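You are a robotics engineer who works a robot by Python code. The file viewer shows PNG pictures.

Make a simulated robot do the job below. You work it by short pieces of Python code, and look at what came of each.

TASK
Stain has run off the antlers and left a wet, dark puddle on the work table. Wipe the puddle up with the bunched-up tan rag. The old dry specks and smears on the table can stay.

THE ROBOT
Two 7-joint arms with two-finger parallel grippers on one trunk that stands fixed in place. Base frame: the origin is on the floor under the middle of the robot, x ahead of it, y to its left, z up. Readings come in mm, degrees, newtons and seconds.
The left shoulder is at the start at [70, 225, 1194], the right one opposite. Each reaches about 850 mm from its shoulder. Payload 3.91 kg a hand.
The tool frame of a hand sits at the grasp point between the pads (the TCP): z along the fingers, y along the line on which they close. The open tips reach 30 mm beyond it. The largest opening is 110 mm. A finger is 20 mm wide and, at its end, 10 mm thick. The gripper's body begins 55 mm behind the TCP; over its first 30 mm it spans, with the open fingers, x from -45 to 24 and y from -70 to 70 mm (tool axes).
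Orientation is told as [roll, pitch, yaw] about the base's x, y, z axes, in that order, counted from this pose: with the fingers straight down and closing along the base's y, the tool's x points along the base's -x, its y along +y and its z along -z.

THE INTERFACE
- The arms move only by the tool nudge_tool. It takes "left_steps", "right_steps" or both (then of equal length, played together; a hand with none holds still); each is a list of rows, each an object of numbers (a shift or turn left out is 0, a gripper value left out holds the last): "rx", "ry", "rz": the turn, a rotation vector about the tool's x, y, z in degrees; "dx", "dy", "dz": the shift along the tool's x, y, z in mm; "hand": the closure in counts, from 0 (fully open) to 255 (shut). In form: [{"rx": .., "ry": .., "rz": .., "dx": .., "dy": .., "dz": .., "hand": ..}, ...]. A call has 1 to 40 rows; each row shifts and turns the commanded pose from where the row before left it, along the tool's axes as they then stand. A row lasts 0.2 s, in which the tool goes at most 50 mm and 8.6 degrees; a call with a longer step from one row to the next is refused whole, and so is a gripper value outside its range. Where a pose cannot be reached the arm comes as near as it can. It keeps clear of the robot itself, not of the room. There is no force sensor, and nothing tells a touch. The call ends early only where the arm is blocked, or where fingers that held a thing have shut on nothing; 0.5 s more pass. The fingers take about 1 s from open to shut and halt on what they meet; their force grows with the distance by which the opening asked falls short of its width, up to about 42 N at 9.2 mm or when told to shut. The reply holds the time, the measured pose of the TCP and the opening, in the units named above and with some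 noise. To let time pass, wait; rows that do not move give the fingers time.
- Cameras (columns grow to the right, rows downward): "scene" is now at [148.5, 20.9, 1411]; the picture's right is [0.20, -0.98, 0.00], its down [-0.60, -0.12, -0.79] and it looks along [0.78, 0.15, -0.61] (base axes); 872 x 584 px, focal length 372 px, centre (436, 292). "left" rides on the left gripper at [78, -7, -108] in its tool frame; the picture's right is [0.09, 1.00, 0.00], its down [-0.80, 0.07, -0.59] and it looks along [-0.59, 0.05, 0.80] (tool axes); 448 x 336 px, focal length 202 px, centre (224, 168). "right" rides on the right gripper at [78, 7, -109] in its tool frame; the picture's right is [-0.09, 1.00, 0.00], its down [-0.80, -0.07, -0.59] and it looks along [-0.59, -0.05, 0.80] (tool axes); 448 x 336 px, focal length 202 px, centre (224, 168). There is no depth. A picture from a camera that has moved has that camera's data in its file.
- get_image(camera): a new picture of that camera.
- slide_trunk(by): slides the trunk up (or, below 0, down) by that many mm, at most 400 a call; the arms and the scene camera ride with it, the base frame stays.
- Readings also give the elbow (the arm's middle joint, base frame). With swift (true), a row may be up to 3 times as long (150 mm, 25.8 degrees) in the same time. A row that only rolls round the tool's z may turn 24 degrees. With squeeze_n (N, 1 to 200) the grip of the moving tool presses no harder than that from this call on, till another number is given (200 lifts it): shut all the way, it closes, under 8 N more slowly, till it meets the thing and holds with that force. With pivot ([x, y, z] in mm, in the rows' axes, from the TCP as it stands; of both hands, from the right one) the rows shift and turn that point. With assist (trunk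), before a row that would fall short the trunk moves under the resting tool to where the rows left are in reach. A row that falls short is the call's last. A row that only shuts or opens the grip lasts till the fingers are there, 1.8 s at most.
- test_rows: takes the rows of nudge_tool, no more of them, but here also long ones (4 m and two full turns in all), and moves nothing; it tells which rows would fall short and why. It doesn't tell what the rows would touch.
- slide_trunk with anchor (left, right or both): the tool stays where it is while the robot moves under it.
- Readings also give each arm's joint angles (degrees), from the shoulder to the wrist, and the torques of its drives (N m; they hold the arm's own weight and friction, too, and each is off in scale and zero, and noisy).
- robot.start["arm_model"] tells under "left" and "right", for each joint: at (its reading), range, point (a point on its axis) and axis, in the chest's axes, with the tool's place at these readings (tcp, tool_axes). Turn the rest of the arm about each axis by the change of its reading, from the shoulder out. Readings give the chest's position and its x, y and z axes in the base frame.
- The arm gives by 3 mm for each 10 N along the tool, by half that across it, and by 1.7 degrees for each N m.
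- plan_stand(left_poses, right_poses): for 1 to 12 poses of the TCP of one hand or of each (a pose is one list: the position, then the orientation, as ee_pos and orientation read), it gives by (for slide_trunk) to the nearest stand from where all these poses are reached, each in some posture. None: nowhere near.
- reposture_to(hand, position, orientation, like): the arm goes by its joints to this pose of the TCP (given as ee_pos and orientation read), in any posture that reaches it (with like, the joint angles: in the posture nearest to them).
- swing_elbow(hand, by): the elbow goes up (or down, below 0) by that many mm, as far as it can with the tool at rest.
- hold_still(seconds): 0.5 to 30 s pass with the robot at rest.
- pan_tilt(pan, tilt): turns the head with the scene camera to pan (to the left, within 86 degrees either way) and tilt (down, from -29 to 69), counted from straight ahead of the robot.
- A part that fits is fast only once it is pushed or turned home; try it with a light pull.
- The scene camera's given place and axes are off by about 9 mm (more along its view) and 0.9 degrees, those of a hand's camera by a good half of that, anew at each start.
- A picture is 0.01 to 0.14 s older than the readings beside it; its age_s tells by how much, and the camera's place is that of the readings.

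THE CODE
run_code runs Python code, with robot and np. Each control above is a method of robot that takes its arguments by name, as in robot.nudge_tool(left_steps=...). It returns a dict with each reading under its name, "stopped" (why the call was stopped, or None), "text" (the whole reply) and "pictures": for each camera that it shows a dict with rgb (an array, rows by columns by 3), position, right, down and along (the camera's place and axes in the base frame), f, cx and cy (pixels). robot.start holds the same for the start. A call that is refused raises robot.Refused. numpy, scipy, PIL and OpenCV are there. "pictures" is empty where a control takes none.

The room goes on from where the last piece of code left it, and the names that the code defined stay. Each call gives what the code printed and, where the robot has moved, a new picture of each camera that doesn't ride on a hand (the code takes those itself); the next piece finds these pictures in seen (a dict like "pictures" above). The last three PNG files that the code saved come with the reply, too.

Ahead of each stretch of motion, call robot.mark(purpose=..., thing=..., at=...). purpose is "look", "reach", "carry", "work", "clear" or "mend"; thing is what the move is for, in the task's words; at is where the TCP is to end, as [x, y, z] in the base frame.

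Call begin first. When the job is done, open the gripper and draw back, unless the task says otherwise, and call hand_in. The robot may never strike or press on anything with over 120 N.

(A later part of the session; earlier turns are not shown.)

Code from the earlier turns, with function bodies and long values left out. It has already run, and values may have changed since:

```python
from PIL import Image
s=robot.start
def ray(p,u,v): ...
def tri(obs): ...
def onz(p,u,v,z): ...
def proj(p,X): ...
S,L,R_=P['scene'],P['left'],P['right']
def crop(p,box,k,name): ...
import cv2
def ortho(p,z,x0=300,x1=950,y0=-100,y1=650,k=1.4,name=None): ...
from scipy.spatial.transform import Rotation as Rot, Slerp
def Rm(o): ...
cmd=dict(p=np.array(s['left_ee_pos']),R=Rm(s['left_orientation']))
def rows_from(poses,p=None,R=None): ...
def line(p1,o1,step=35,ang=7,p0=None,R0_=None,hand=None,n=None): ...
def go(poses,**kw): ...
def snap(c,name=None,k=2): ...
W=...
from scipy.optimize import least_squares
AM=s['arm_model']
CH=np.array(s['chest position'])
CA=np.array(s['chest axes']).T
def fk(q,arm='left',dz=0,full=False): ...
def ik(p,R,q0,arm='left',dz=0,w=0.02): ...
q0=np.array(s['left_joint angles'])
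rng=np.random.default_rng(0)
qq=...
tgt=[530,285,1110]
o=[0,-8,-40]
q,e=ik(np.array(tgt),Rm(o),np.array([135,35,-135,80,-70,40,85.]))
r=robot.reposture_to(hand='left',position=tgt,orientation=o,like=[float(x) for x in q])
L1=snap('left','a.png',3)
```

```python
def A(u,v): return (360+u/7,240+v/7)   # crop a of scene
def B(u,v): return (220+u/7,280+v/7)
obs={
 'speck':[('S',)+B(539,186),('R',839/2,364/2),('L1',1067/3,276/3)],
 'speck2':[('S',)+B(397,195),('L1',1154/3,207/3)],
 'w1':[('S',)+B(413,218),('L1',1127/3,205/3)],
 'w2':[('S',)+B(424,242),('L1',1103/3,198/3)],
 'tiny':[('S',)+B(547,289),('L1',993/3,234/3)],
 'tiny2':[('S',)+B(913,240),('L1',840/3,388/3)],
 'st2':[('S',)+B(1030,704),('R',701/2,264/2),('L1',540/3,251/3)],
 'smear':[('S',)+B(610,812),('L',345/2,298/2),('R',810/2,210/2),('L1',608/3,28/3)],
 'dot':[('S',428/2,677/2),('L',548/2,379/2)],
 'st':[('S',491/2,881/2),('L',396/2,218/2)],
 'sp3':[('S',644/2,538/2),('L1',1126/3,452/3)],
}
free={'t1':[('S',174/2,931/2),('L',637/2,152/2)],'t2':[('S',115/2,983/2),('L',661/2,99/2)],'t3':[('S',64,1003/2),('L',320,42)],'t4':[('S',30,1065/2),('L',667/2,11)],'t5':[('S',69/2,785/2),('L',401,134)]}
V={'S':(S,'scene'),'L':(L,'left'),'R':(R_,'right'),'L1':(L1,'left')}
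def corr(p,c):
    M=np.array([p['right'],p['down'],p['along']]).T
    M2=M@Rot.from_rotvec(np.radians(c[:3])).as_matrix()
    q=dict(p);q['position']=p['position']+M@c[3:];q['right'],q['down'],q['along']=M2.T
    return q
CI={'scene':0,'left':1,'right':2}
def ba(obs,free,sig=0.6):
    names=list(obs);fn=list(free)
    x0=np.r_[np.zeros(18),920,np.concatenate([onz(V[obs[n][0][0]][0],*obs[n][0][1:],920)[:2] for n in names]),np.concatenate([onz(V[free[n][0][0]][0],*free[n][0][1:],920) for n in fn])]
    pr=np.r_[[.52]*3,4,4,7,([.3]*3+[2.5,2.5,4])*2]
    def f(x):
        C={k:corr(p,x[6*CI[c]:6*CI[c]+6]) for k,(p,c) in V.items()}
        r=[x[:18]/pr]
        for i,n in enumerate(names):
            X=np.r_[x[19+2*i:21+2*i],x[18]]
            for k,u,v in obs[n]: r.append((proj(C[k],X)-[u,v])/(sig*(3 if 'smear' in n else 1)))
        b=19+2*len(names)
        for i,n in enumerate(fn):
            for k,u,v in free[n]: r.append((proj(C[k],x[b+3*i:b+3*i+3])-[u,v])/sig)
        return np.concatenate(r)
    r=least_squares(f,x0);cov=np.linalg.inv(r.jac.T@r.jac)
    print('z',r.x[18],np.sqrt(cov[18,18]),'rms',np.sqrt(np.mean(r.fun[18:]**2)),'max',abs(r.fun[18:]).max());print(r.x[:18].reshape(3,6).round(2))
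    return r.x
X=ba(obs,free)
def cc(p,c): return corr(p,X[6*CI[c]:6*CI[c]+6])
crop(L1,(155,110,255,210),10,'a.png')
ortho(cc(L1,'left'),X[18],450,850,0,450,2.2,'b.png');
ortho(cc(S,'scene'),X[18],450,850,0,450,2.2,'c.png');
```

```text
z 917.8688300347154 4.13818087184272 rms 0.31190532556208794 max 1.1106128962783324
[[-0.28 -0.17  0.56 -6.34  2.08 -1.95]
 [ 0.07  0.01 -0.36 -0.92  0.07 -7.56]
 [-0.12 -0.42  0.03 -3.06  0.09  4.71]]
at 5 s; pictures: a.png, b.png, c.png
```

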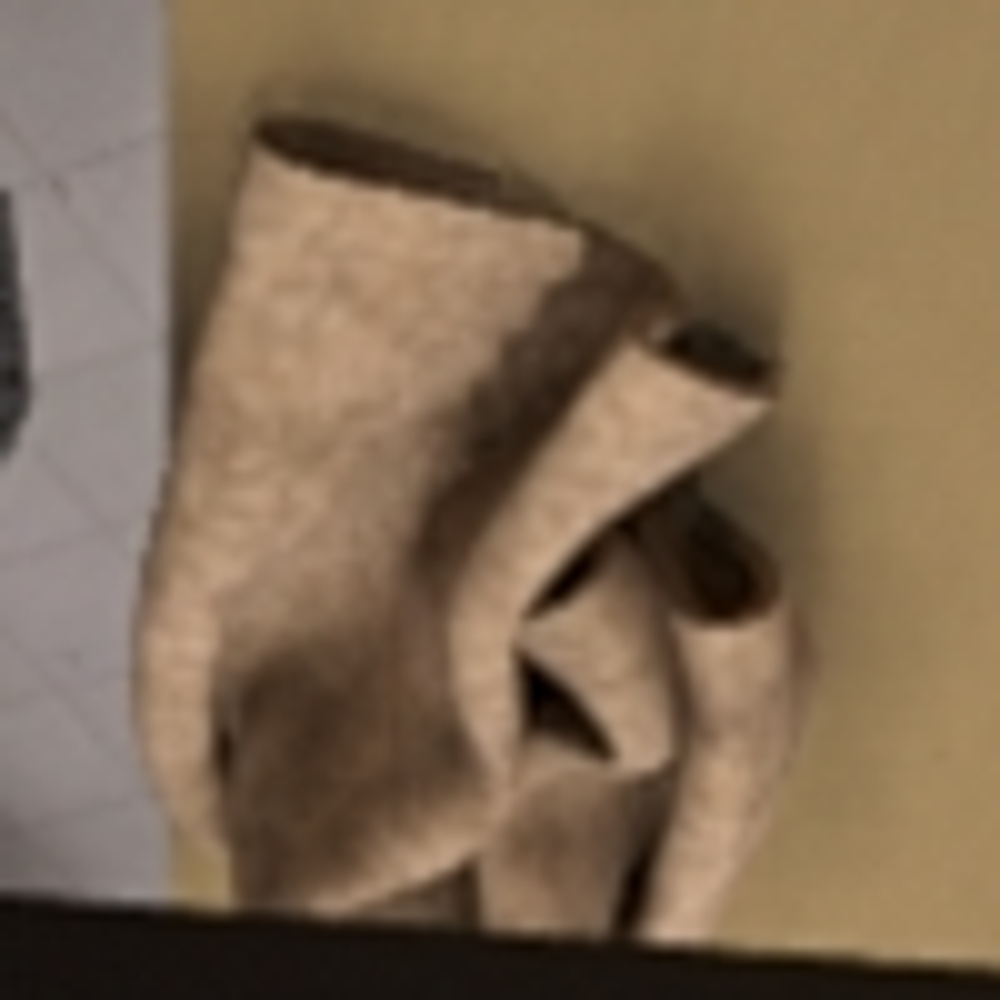

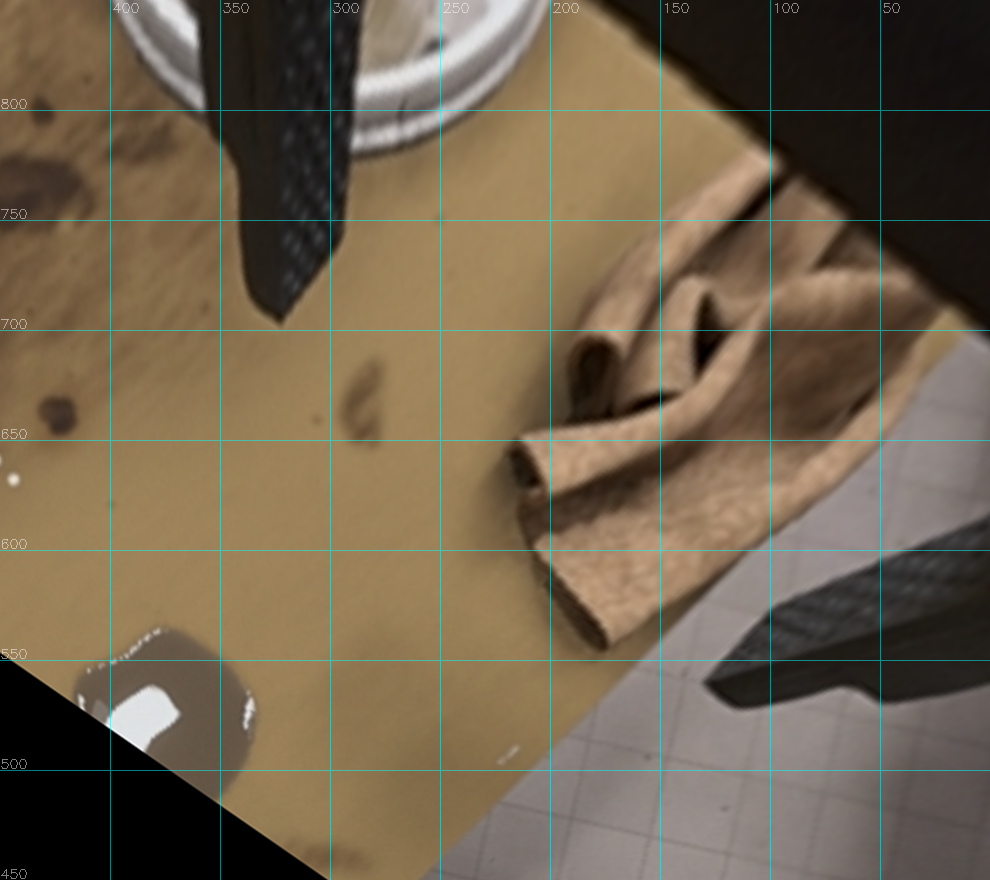

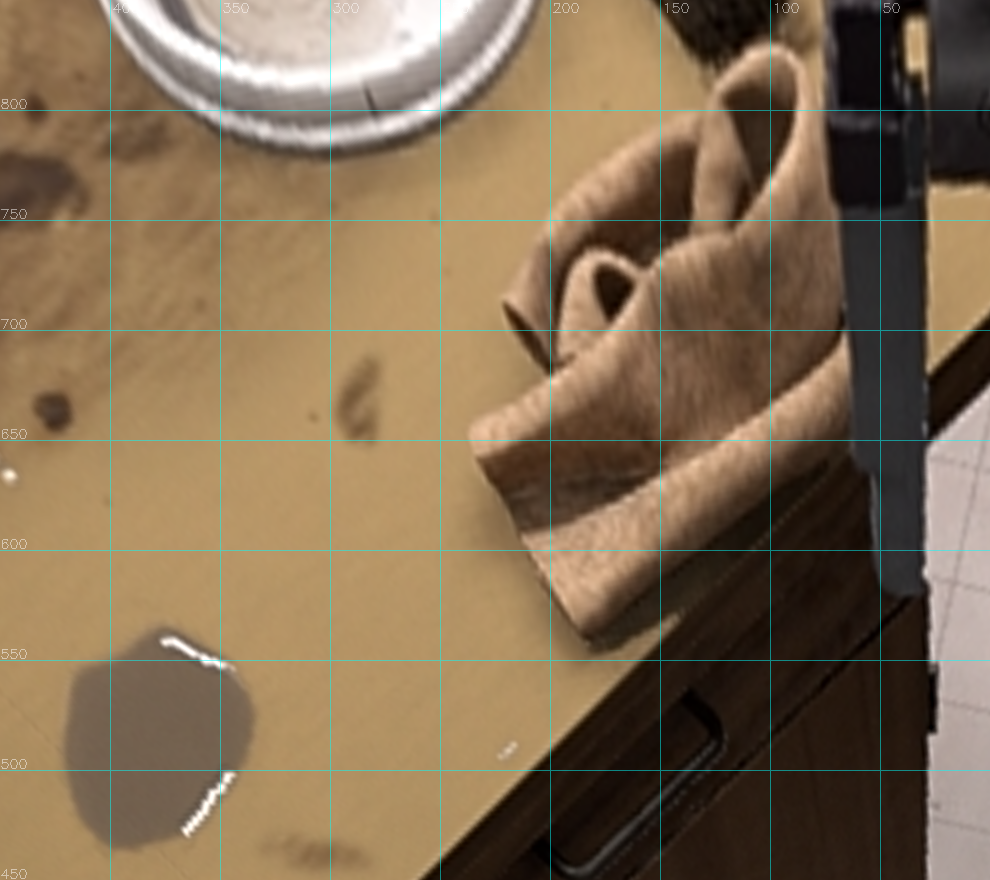

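```python
def C1(u,v): return (155+u/10,110+v/10)
Sc,L1c=cc(S,'scene'),cc(L1,'left')
for n,a,b in [('corner',A(255,840),C1(255,140)),('fold2 tip',A(165,575),C1(770,405)),('fold2 b',A(170,600),C1(640,345)),('tube3',A(275,440),C1(740,628)),('loop',A(420,410),C1(645,772)),('ridge',A(500,435),C1(505,800)),('flat',A(195,692),C1(580,235)),('ridge2',A(640,412),C1(330,905))]:
    print(n,tri([(Sc,*a),(L1c,*b)]))
rr=robot.get_image(camera='left')
pt=np.array(rr['left_ee_pos']) if 'left_ee_pos' in rr else np.array(r['left_ee_pos']);Rt=Rm(r['left_orientation'])
for x in(10,-10):
  for y in(-55,55): print(x,y,3*proj(L1,pt+Rt@[x,y,30]),3*proj(L1c,pt+Rt@[x,y,30]))
crop(L1,(100,110,350,220),5,'a.png')
```

```text
corner (array([553.1, 179.6, 927.4]), [0.9, 0.9])
fold2 tip (array([634. , 225.5, 938.7]), [4.4, 4.4])
fold2 b (array([609.4, 217.1, 948.8]), [0.4, 0.4])
tube3 (array([660.7, 202.2, 963.2]), [0.6, 0.6])
loop (array([681.3, 166.7, 963.5]), [1.5, 1.5])
ridge (array([670.5, 142.1, 966.9]), [1.3, 1.3])
flat (array([600.1, 210.2, 924.7]), [0.4, 0.4])
ridge2 (array([667.1, 104.4, 980.5]), [0.8, 0.8])
10 -55 [455.48327564 381.39731515] [470.15871581 386.5751991 ]
10 55 [891.47507663 416.8366914 ] [885.03706356 422.77162962]
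-10 -55 [464.63176007 450.67877622] [477.46596519 452.37554913]
-10 55 [869.34726474 481.07202739] [863.97435349 483.81452152]
at 5 s; pictures: a.png
```

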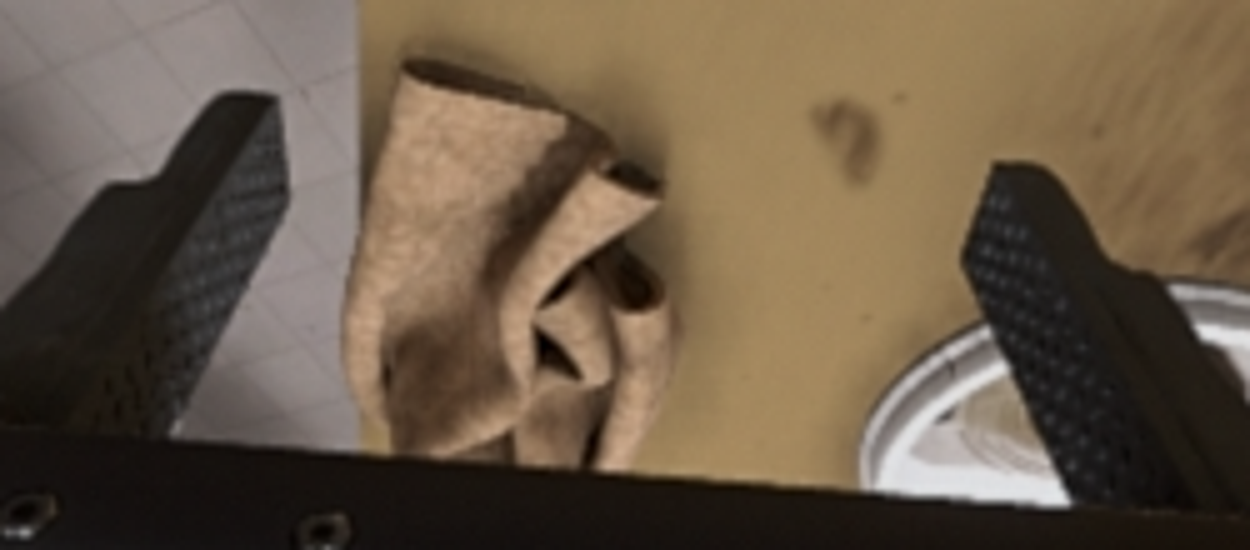

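```python
path=line([640,165,1060],[0,0,-53])
t=robot.test_rows(left_steps=rows_from(path+[((655,145,1030),Rm([0,0,-53])),((655,145,955),Rm([0,0,-53]))]));print(t['text'])
if 'short' not in t['text'] or 'no row' in t['text'].lower():
    r=go(path)
    L2=snap('left','a.png',3);S2=snap('scene')
```

```text
every row is in reach
stopped None t 7.1 cmd [ 640.  165. 1060.]
{'left_ee_pos': [638.2, 165.2, 1059.9], 'left_orientation': [0.0, 0.0, -53.2], 'left_finger_gap': 109.9, 'left_joint angles': [120.1, 4.9, -139.4, 50.5, -74.0, 51.7, 76.4], 'left_joint torques': [21.31, 1.43, 2.9, -6.71, 0.12, 0.13, -0.05], 'left_elbow': [335.6, 237.8, 1333.0], "left joints allow a turn about the tool's z of": [250.0, -100.0], 'chest position': [6.0, -0.0, 1193.5]} []
at 7 s; pictures: scene, a.png
```

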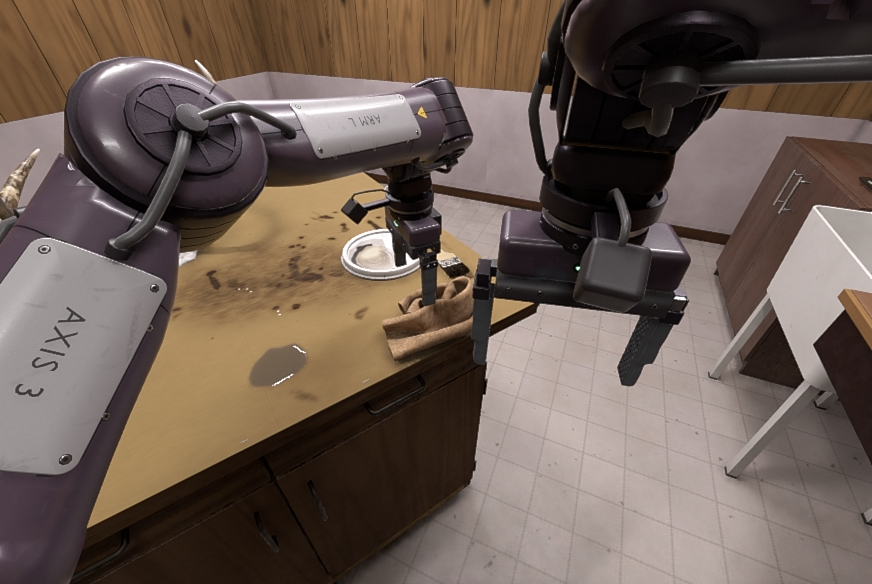

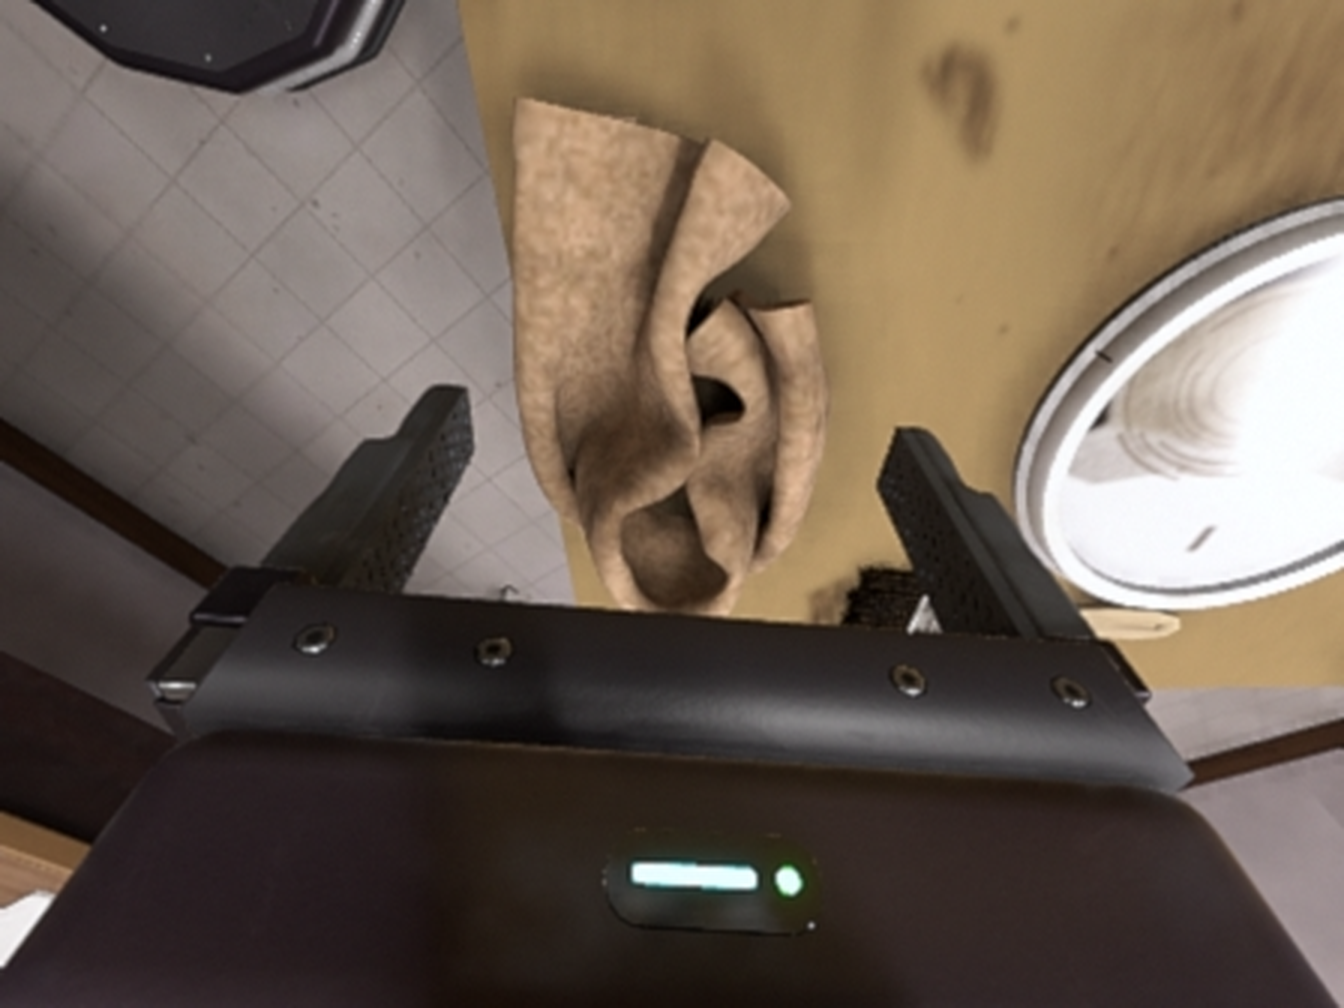

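```python
r2=r
V['L2']=(L2,'left')
obs['tiny2'].append(('L2',1012/3,24/3))
obs['tiny3']=[('S',)+A(211,352),('L1',820/3,521/3),('L2',1003/3,329/3)]
free['notch']=[('S',)+A(171,243),('L1',869/3,551/3),('L2',1103/3,356/3)]
free['corner']=[('L1',)+C1(253,140),('L2',518/3,99/3)]
free['f2']=[('L1',)+C1(772,403),('L2',790/3,205/3)]
free['f2b']=[('L1',)+C1(637,343),('L2',712/3,140/3)]
tips=[([9,-55,30],(467/3,387/3)),([9,55,30],(897/3,428/3)),([-9,-55,30],(473/3,445/3)),([-9,55,30],(877/3,486/3))]
p2=np.array(r2['left_ee_pos']);Rt2=Rm(r2['left_orientation'])
def projd(p,X,k):
    d=np.array(X,float)-p['position'];z=d@p['along'];x=d@p['right']/z;y=d@p['down']/z
    g=(1+k[0])*(1+k[1]*(x*x+y*y))
    return np.stack([p['cx']+p['f']*x*g,p['cy']+p['f']*y*g],-1)
def ba(obs,free,sig=0.5,kp=(1e-5,1e-5)):
    names=list(obs);fn=list(free)
    x0=np.r_[np.zeros(18),920,np.concatenate([onz(V[obs[n][0][0]][0],*obs[n][0][1:],920)[:2] for n in names]),np.concatenate([onz(V[free[n][0][0]][0],*free[n][0][1:],920) for n in fn]),np.zeros(6)]
    pr=np.r_[[.52]*3,4,4,7,([.3]*3+[2.5,2.5,4])*2]
    def f(x):
        C={k:corr(p,x[6*CI[c]:6*CI[c]+6]) for k,(p,c) in V.items()};K=x[-6:].reshape(3,2)
        r=[x[:18]/pr,(K/kp).ravel()]
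        for i,n in enumerate(names):
            X=np.r_[x[19+2*i:21+2*i],x[18]]
            for k,u,v in obs[n]: r.append((projd(C[k],X,K[CI[V[k][1]]])-[u,v])/(sig*(3 if 'smear' in n else 1)))
        b=19+2*len(names)
        for i,n in enumerate(fn):
            for k,u,v in free[n]: r.append((projd(C[k],x[b+3*i:b+3*i+3],K[CI[V[k][1]]])-[u,v])/sig)
        for a,uv in tips: r.append((projd(C['L2'],p2+Rt2@a,K[1])-uv)/1.2)
        return np.concatenate(r)
    r=least_squares(f,x0,x_scale='jac');cov=np.linalg.inv(r.jac.T@r.jac)
    print('z',r.x[18],np.sqrt(cov[18,18]),'cost',r.cost,'max',abs(r.fun[18:]).max());print(r.x[:18].reshape(3,6).round(2),r.x[-6:].round(3))
    print(dict(zip(fn,r.x[19+2*len(names):-6].reshape(-1,3).round(0).tolist())))
    return r.x
ba(obs,free,kp=(.01,.03));X=ba(obs,free)
Sc,L1c,L2c,Rc=cc(S,'scene'),cc(L1,'left'),cc(L2,'left'),cc(R_,'right')
ims=[ortho(p,950,530,770,30,270,2.5,'tmp%d.png'%i) for i,p in enumerate([Sc,L1c,L2c,Rc])]
ims=[np.array(Image.open('tmp%d.png'%i)) for i in range(4)]
import os
for i in range(4): os.remove('tmp%d.png'%i)
Image.fromarray(np.vstack([np.hstack(ims[:2]),np.hstack(ims[2:])])).save('a.png')
```

```text
z 916.319055089701 1.8084659969513088 cost 16.54083447709812 max 1.4280170721499417
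[[-0.46 -0.07  0.48 -6.49  2.06 -2.23]
 [ 0.11 -0.37 -0.41 -0.55 -1.72 -2.43]
 [-0.08 -0.35 -0.06 -3.76 -0.9   3.78]] [ 0.     0.002 -0.005 -0.013  0.006  0.004]
{'t1': [300.0, 542.0, 917.0], 't2': [263.0, 545.0, 920.0], 't3': [255.0, 527.0, 918.0], 't4': [219.0, 532.0, 920.0], 't5': [383.0, 733.0, 918.0], 'notch': [778.0, 269.0, 933.0], 'corner': [551.0, 181.0, 931.0], 'f2': [641.0, 220.0, 931.0], 'f2b': [605.0, 216.0, 951.0]}
z 914.5045620248915 1.471222402924308 cost 19.43527214468056 max 1.4363120450581164
[[-0.37  0.02  0.52 -7.17  4.37  0.27]
 [ 0.25 -0.35 -0.43 -0.58 -1.27 -4.07]
 [-0.02 -0.58 -0.03 -3.99 -1.06  6.07]] [-0.  0. -0. -0.  0.  0.]
{'t1': [301.0, 543.0, 914.0], 't2': [264.0, 546.0, 917.0], 't3': [256.0, 527.0, 916.0], 't4': [220.0, 532.0, 917.0], 't5': [383.0, 728.0, 920.0], 'notch': [779.0, 269.0, 931.0], 'corner': [551.0, 181.0, 930.0], 'f2': [641.0, 220.0, 931.0], 'f2b': [605.0, 216.0, 950.0]}
at 7 s; pictures: a.png
```

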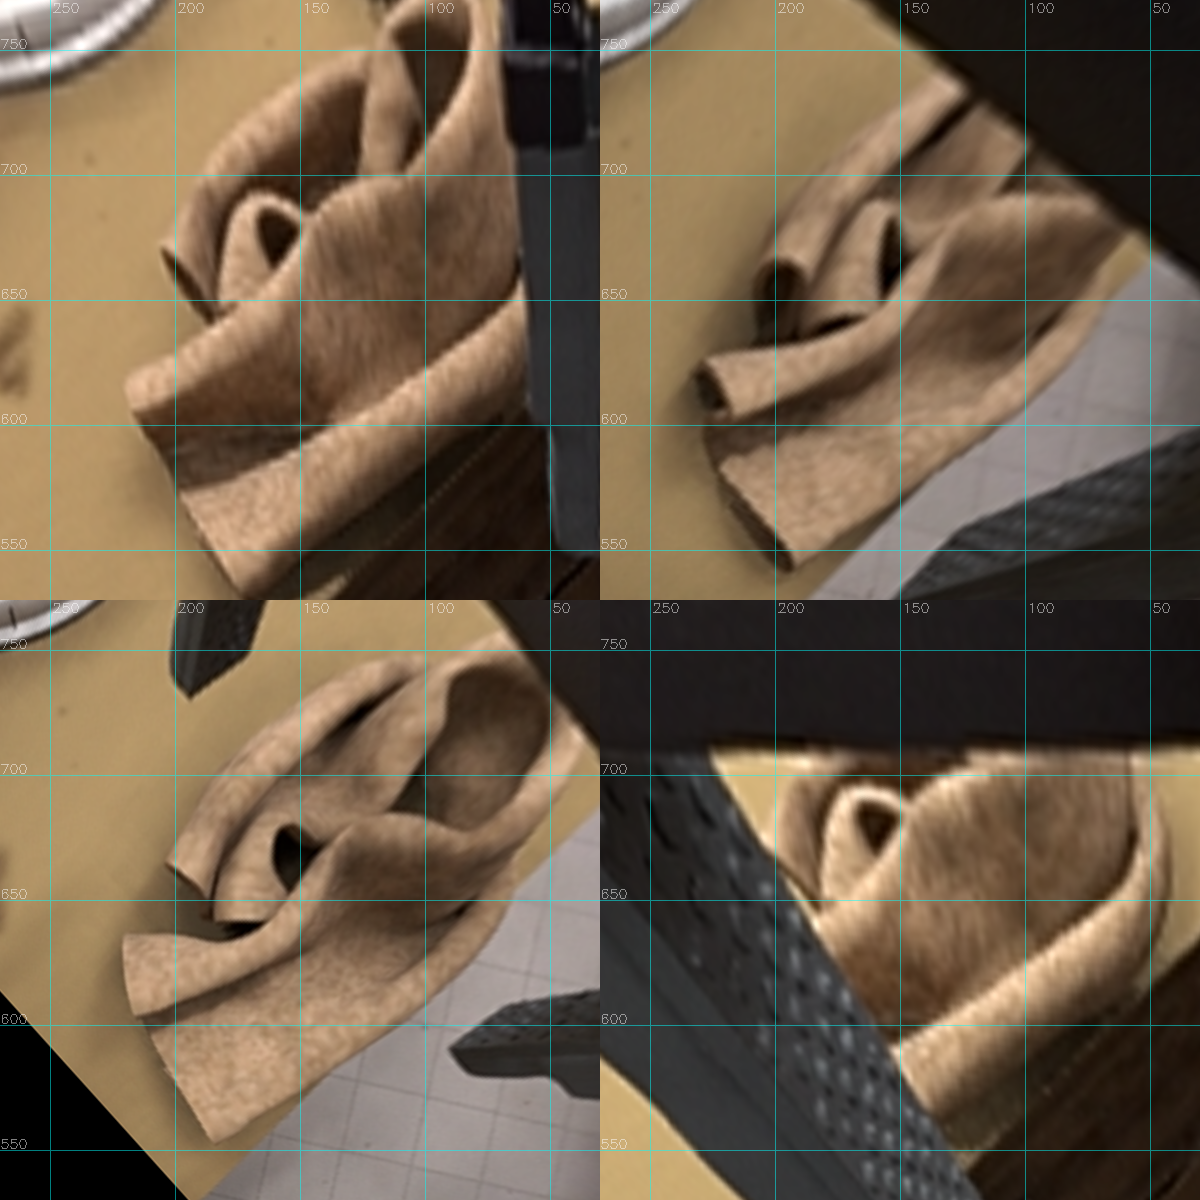

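```python
ZT=915.
def gray(p): return cv2.cvtColor(p['rgb'],cv2.COLOR_RGB2GRAY).astype(np.float32)
k=3
us,vs=np.meshgrid(np.arange(160,290,1/k),np.arange(25,205,1/k))
ref=cv2.remap(gray(L2c),us.astype(np.float32)-.5,vs.astype(np.float32)-.5,cv2.INTER_CUBIC)
D=L2c['along']+L2c['right']*((us-224)/L2c['f'])[...,None]+L2c['down']*((vs-168)/L2c['f'])[...,None]
bl=lambda a,s=7:cv2.GaussianBlur(a,(0,0),s)
zs=np.arange(910,1005,1.5);sc=[]
ref=bl(ref,2);refh=ref-bl(ref,9)
for z in zs:
    Xw=L2c['position']+D*((z-L2c['position'][2])/D[...,2])[...,None];tot=0
    for p,w in[(L1c,1),(Sc,.7)]:
        uv=proj(p,Xw).astype(np.float32)-.5;im=cv2.remap(gray(p),uv[...,0],uv[...,1],cv2.INTER_CUBIC);im=bl(im,1)-bl(im,9)
        tot=tot+w*np.clip(bl(im*refh)/np.sqrt(bl(im*im)*bl(refh*refh)+.01),0,1)
    sc.append(tot)
sc=np.array(sc);Z=zs[sc.argmax(0)]
Xw=L2c['position']+D*((Z-L2c['position'][2])/D[...,2])[...,None]
U=Xw[...,0]*.8+Xw[...,1]*.6;Vv=Xw[...,0]*.6-Xw[...,1]*.8
im=np.array(Image.fromarray(L2['rgb']).crop((160,25,290,205)).resize((130*8,180*8),Image.BICUBIC))
for i in range(15,Z.shape[0],27):
    for j in range(15,Z.shape[1],24):
        if sc[:,i,j].max()>.85:
            c=(int(j*8/3),int(i*8/3));cv2.circle(im,c,2,(0,255,255),-1)
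            cv2.putText(im,'%d'%(Z[i,j]-ZT),(c[0]+3,c[1]),0,.55,(255,255,255),2);cv2.putText(im,'%d/%d'%(U[i,j],Vv[i,j]),(c[0]-20,c[1]+16),0,.38,(0,0,255),1)
Image.fromarray(im).save('a.png')
```

```text
at 7 s; pictures: a.png
```

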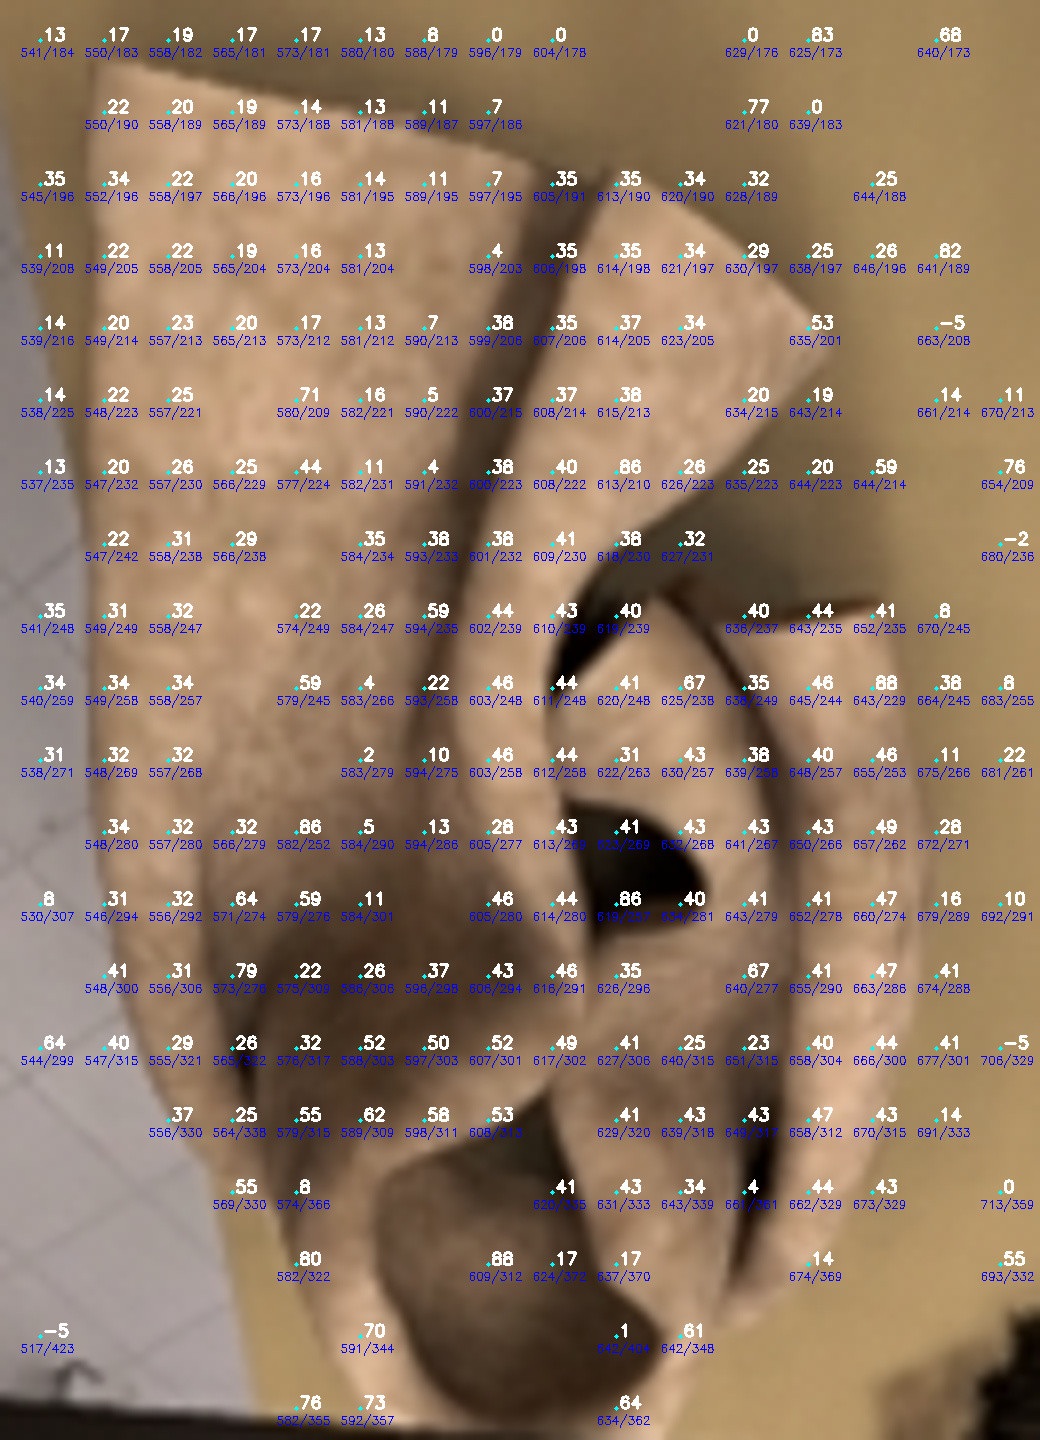

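```python
G=np.array([669,158,957.]);OG=[0,0,-53];RG=Rm(OG)
robot.mark(purpose='reach',thing='bunched-up tan rag',at=G.tolist())
path=[((655,161,1050),RG,32),((666,159,1033),RG,32),((669,158,1012),RG,32),((669,158,994),RG,32),((669,158,980),RG,32),((669,158,970),RG,32),((669,158,962),RG,32),(G,RG,32)]
t=robot.test_rows(left_steps=rows_from(path));print(t['text'])
if t['text'].startswith('every row'):
    r=go(path);L3=snap('left','a.png',3);S3=snap('scene');crop(S3,(360,240,520,390),6,'b.png')
```

```text
every row is in reach
stopped None t 9.1 cmd [669. 158. 957.]
{'left_ee_pos': [669.9, 155.2, 958.0], 'left_orientation': [-0.1, 0.0, -53.2], 'left_finger_gap': 96.1, 'left_joint angles': [103.2, -1.3, -140.5, 33.2, -69.9, 49.2, 74.4], 'left_joint torques': [22.61, 1.68, 2.08, -6.14, 0.15, -0.01, -0.04], 'left_elbow': [363.7, 205.9, 1248.7], "left joints allow a turn about the tool's z of": [250.0, -110.0], 'chest position': [5.3, -0.2, 1194.6]} []
at 9 s; pictures: scene, a.png, b.png
```

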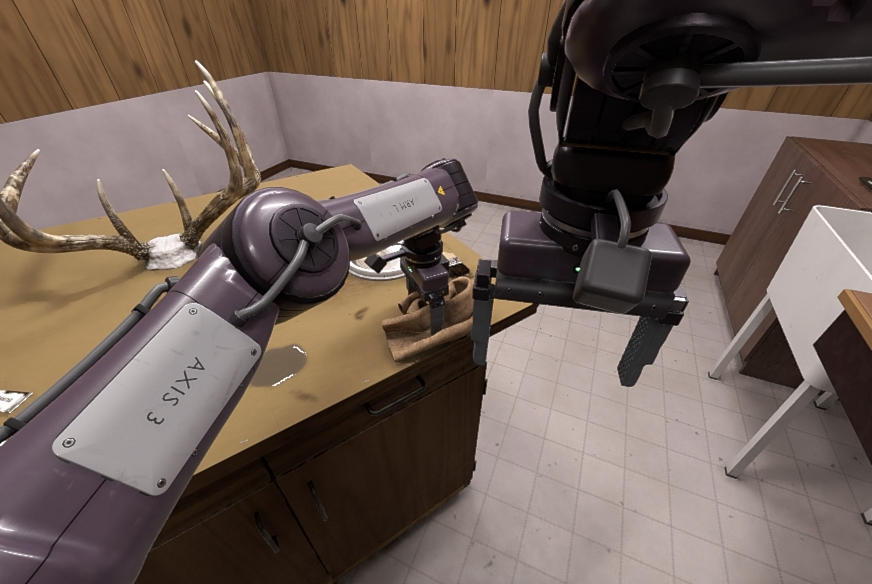

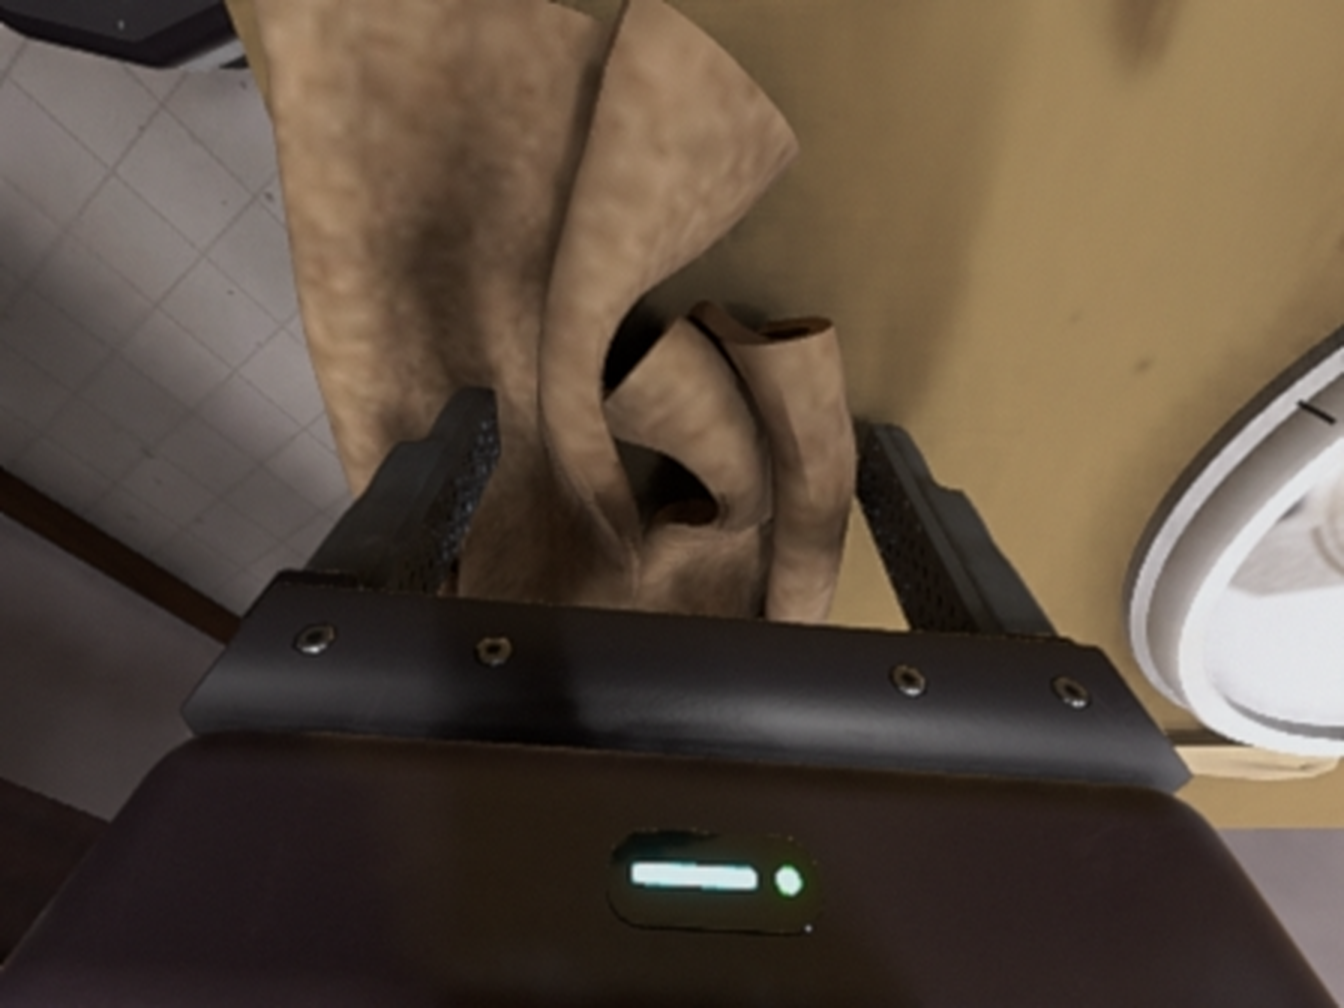

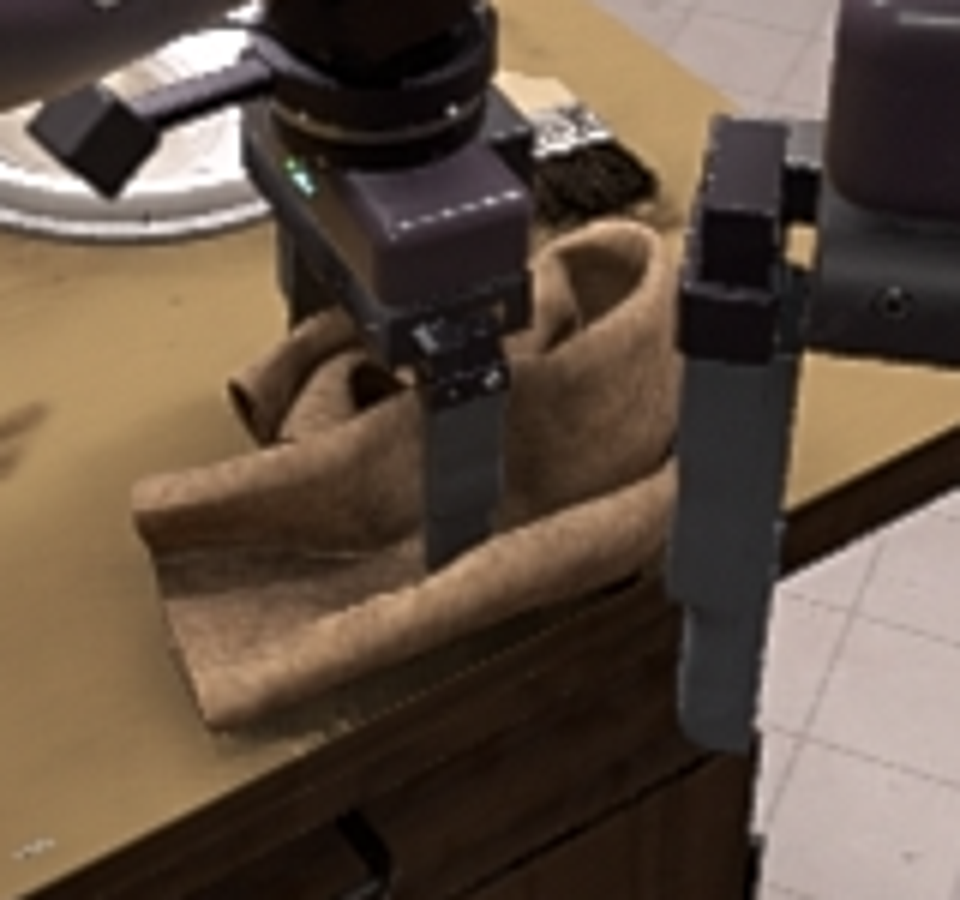

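```python
r=robot.nudge_tool(left_steps=[{'hand':255}]);print({k:v for k,v in r.items() if k.startswith('left') or k=='stopped'})
L4=snap('left','a.png',3);S4=snap('scene');crop(S4,(360,240,520,390),6,'b.png')
```

```text
{'stopped': None, 'left_ee_pos': [670.0, 156.4, 956.4], 'left_orientation': [-0.1, 0.0, -53.2], 'left_finger_gap': 14.6, 'left_joint angles': [102.9, -1.5, -140.7, 32.5, -70.1, 49.5, 74.0], 'left_joint torques': [21.9, 0.99, 1.83, -6.02, 0.09, 0.0, -0.04], 'left_elbow': [363.2, 206.0, 1247.1], "left joints allow a turn about the tool's z of": [250.0, -110.0]}
at 14 s; pictures: scene, a.png, b.png
```

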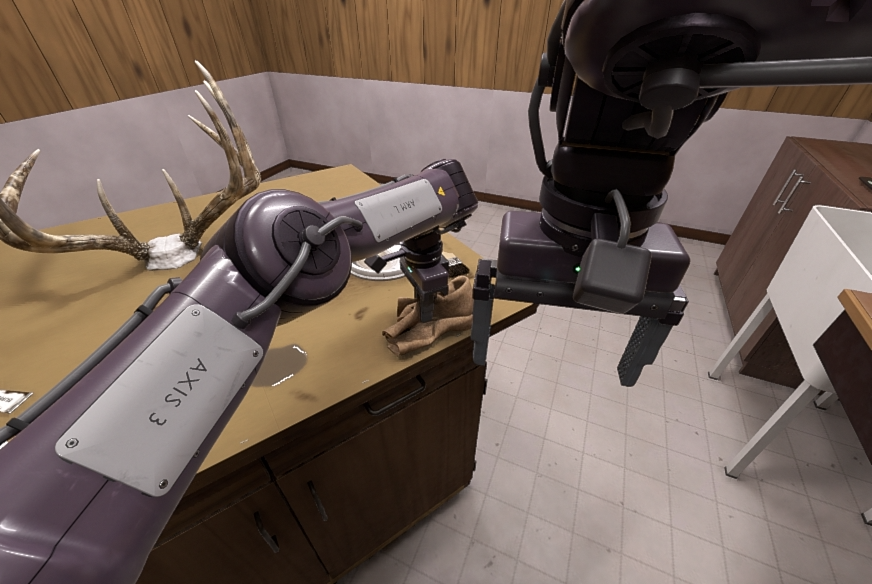

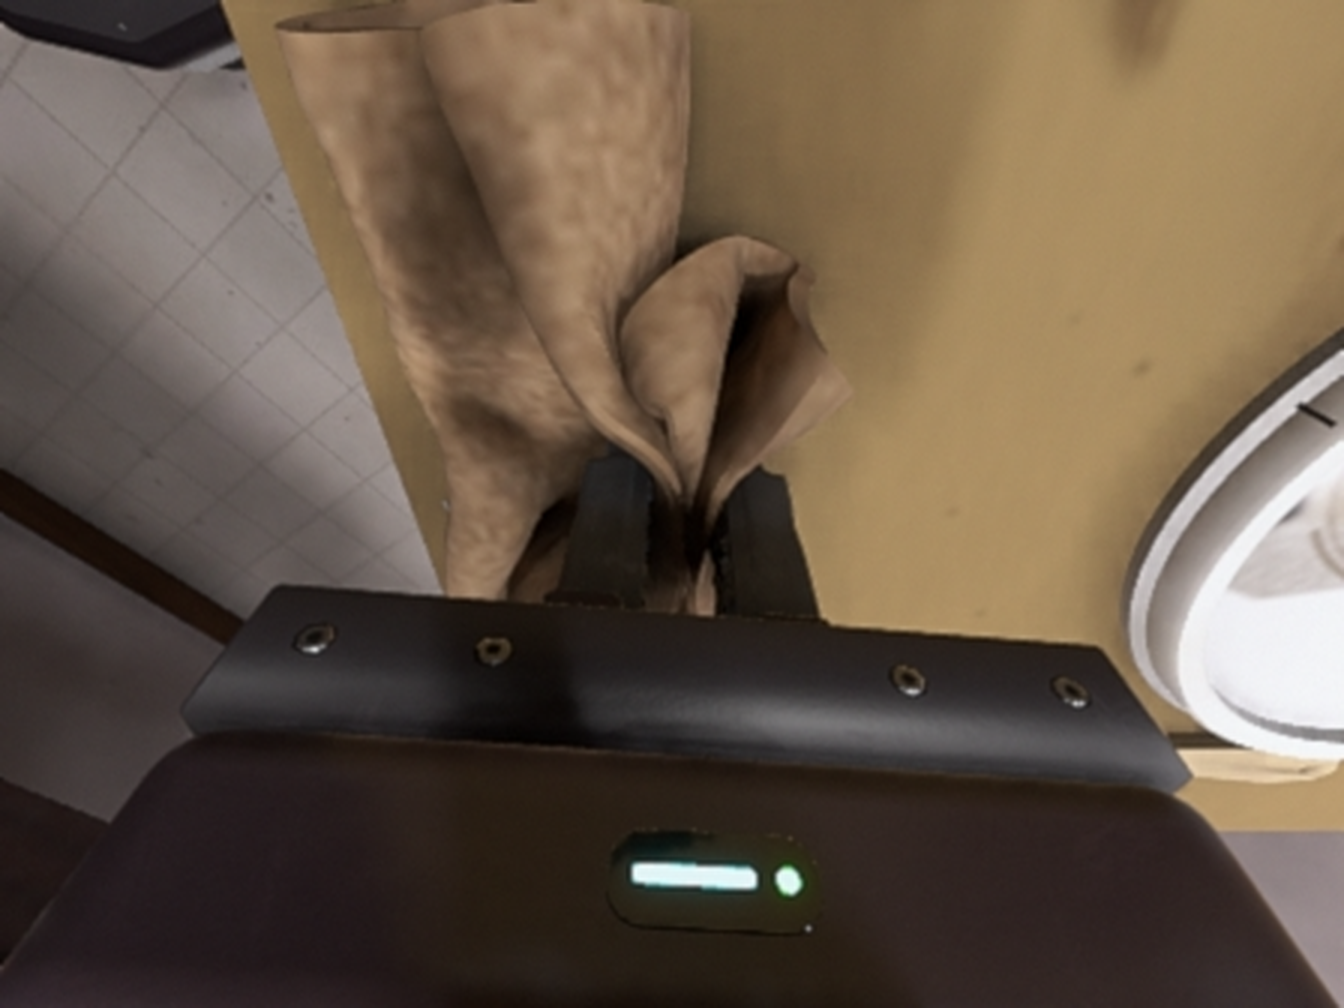

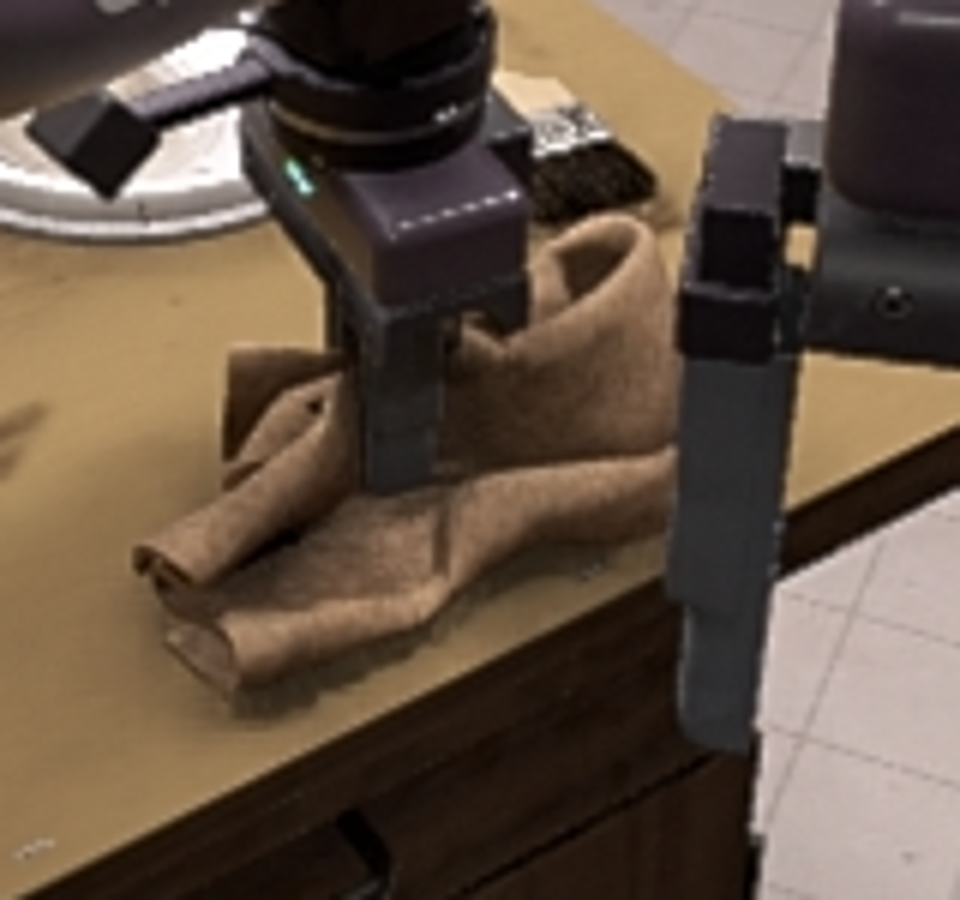

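```python
V['L3']=(L3,'left');obs['tiny3'].append(('L3',1142/3,365/3));free['notch'].append(('L3',1317/3,411/3))
obs['tiny4']=[('L2',959/3,299/3),('L3',1075/3,317/3)]
X=ba(obs,free);Sc=cc(S,'scene')
pud=np.array([onz(Sc,*B(*a),ZT)[:2] for a in[(530,445),(615,530),(600,600),(520,665),(380,745),(240,742),(212,690),(260,570),(360,482),(440,470)]]);print(pud.round(0),pud.mean(0))
PC=(pud.min(0)+pud.max(0))/2
OW=[0,0,-47];RW=Rm(OW);eu=RW[:2,1];ev=-RW[:2,0]
print(PC,((pud-PC)@eu).round(0),((pud-PC)@ev).round(0))
def W_(a,b,z): return np.r_[PC+a*eu+b*ev,z]
from scipy.interpolate import CubicSpline,PchipInterpolator
def curve(pts,o1,step=30,hand=None):
    pts=np.array([cmd['p']]+[np.array(p,float) for p in pts]);d=np.r_[0,np.cumsum(np.linalg.norm(np.diff(pts,axis=0),axis=1))]
    f=PchipInterpolator(d,pts);n=int(np.ceil(d[-1]/step));Ra=cmd['R'];rv=Rot.from_matrix(Ra.T@Rm(o1)).as_rotvec()
    return [(f(d[-1]*t),Ra@Rot.from_rotvec(rv*t).as_matrix(),hand) for t in np.arange(1,n+1)/n]
path=curve([(660,166,995),(610,215,1022),(520,285,1022),W_(-68,0,1005)],OW,28)
t=robot.test_rows(left_steps=rows_from(path+[(W_(-68,0,953),RW),(W_(90,0,953),RW),(W_(90,40,953),RW),(W_(-68,40,953),RW),(W_(-68,-40,953),RW),(W_(90,-40,953),RW)]));print(t['text'])
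if t['text'].startswith('every row'):
    robot.mark(purpose='carry',thing='bunched-up tan rag',at=W_(-68,0,955).round().tolist())
    r=go(path);L5=snap('left','a.png',3);S5=snap('scene');crop(S5,(220,260,420,440),5,'b.png');R5=snap('right');crop(R5,(310,60,448,220),6,'c.png')
```

```text
z 915.568002585188 1.3789943052321787 cost 35.895263325251726 max 2.410706524764123
[[-0.28  0.04  0.43 -8.82  3.89 -2.06]
 [ 0.42  0.18 -0.19 -2.56 -0.96 -3.88]
 [-0.03 -0.5  -0.   -3.19 -0.8   5.36]] [ 0.  0. -0. -0.  0.  0.]
{'t1': [300.0, 545.0, 914.0], 't2': [263.0, 548.0, 918.0], 't3': [255.0, 529.0, 916.0], 't4': [219.0, 534.0, 918.0], 't5': [384.0, 736.0, 916.0], 'notch': [777.0, 270.0, 935.0], 'corner': [551.0, 181.0, 929.0], 'f2': [642.0, 221.0, 929.0], 'f2b': [605.0, 217.0, 949.0]}
[[564. 376.]
 [540. 340.]
 [518. 333.]
 [496. 343.]
 [468. 363.]
 [463. 396.]
 [475. 411.]
 [511. 421.]
 [543. 412.]
 [551. 394.]] [512.97528368 378.94765391]
[513.18218429 377.08081647] [ 36.  -5. -26. -36. -42. -24.  -5.  29.  46.  39.] [ 36.  46.  36.  13. -21. -48. -51. -33.  -5.  13.]
every row is in reach
stopped None t 18.4 cmd [ 463.5  330.7 1005. ]
{'left_ee_pos': [465.7, 331.2, 1004.7], 'left_orientation': [0.1, -0.1, -47.3], 'left_finger_gap': 14.5, 'left_joint angles': [132.2, 57.5, -130.9, 104.5, -80.8, 19.3, 83.5], 'left_joint torques': [13.61, -4.97, 7.48, -3.38, -0.04, 0.06, 0.13], 'left_elbow': [207.0, 471.6, 1301.9], "left joints allow a turn about the tool's z of": [250.0, -90.0], 'chest position': [3.8, 0.6, 1195.1]} []
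at 20 s; pictures: scene, a.png, b.png, c.png
```

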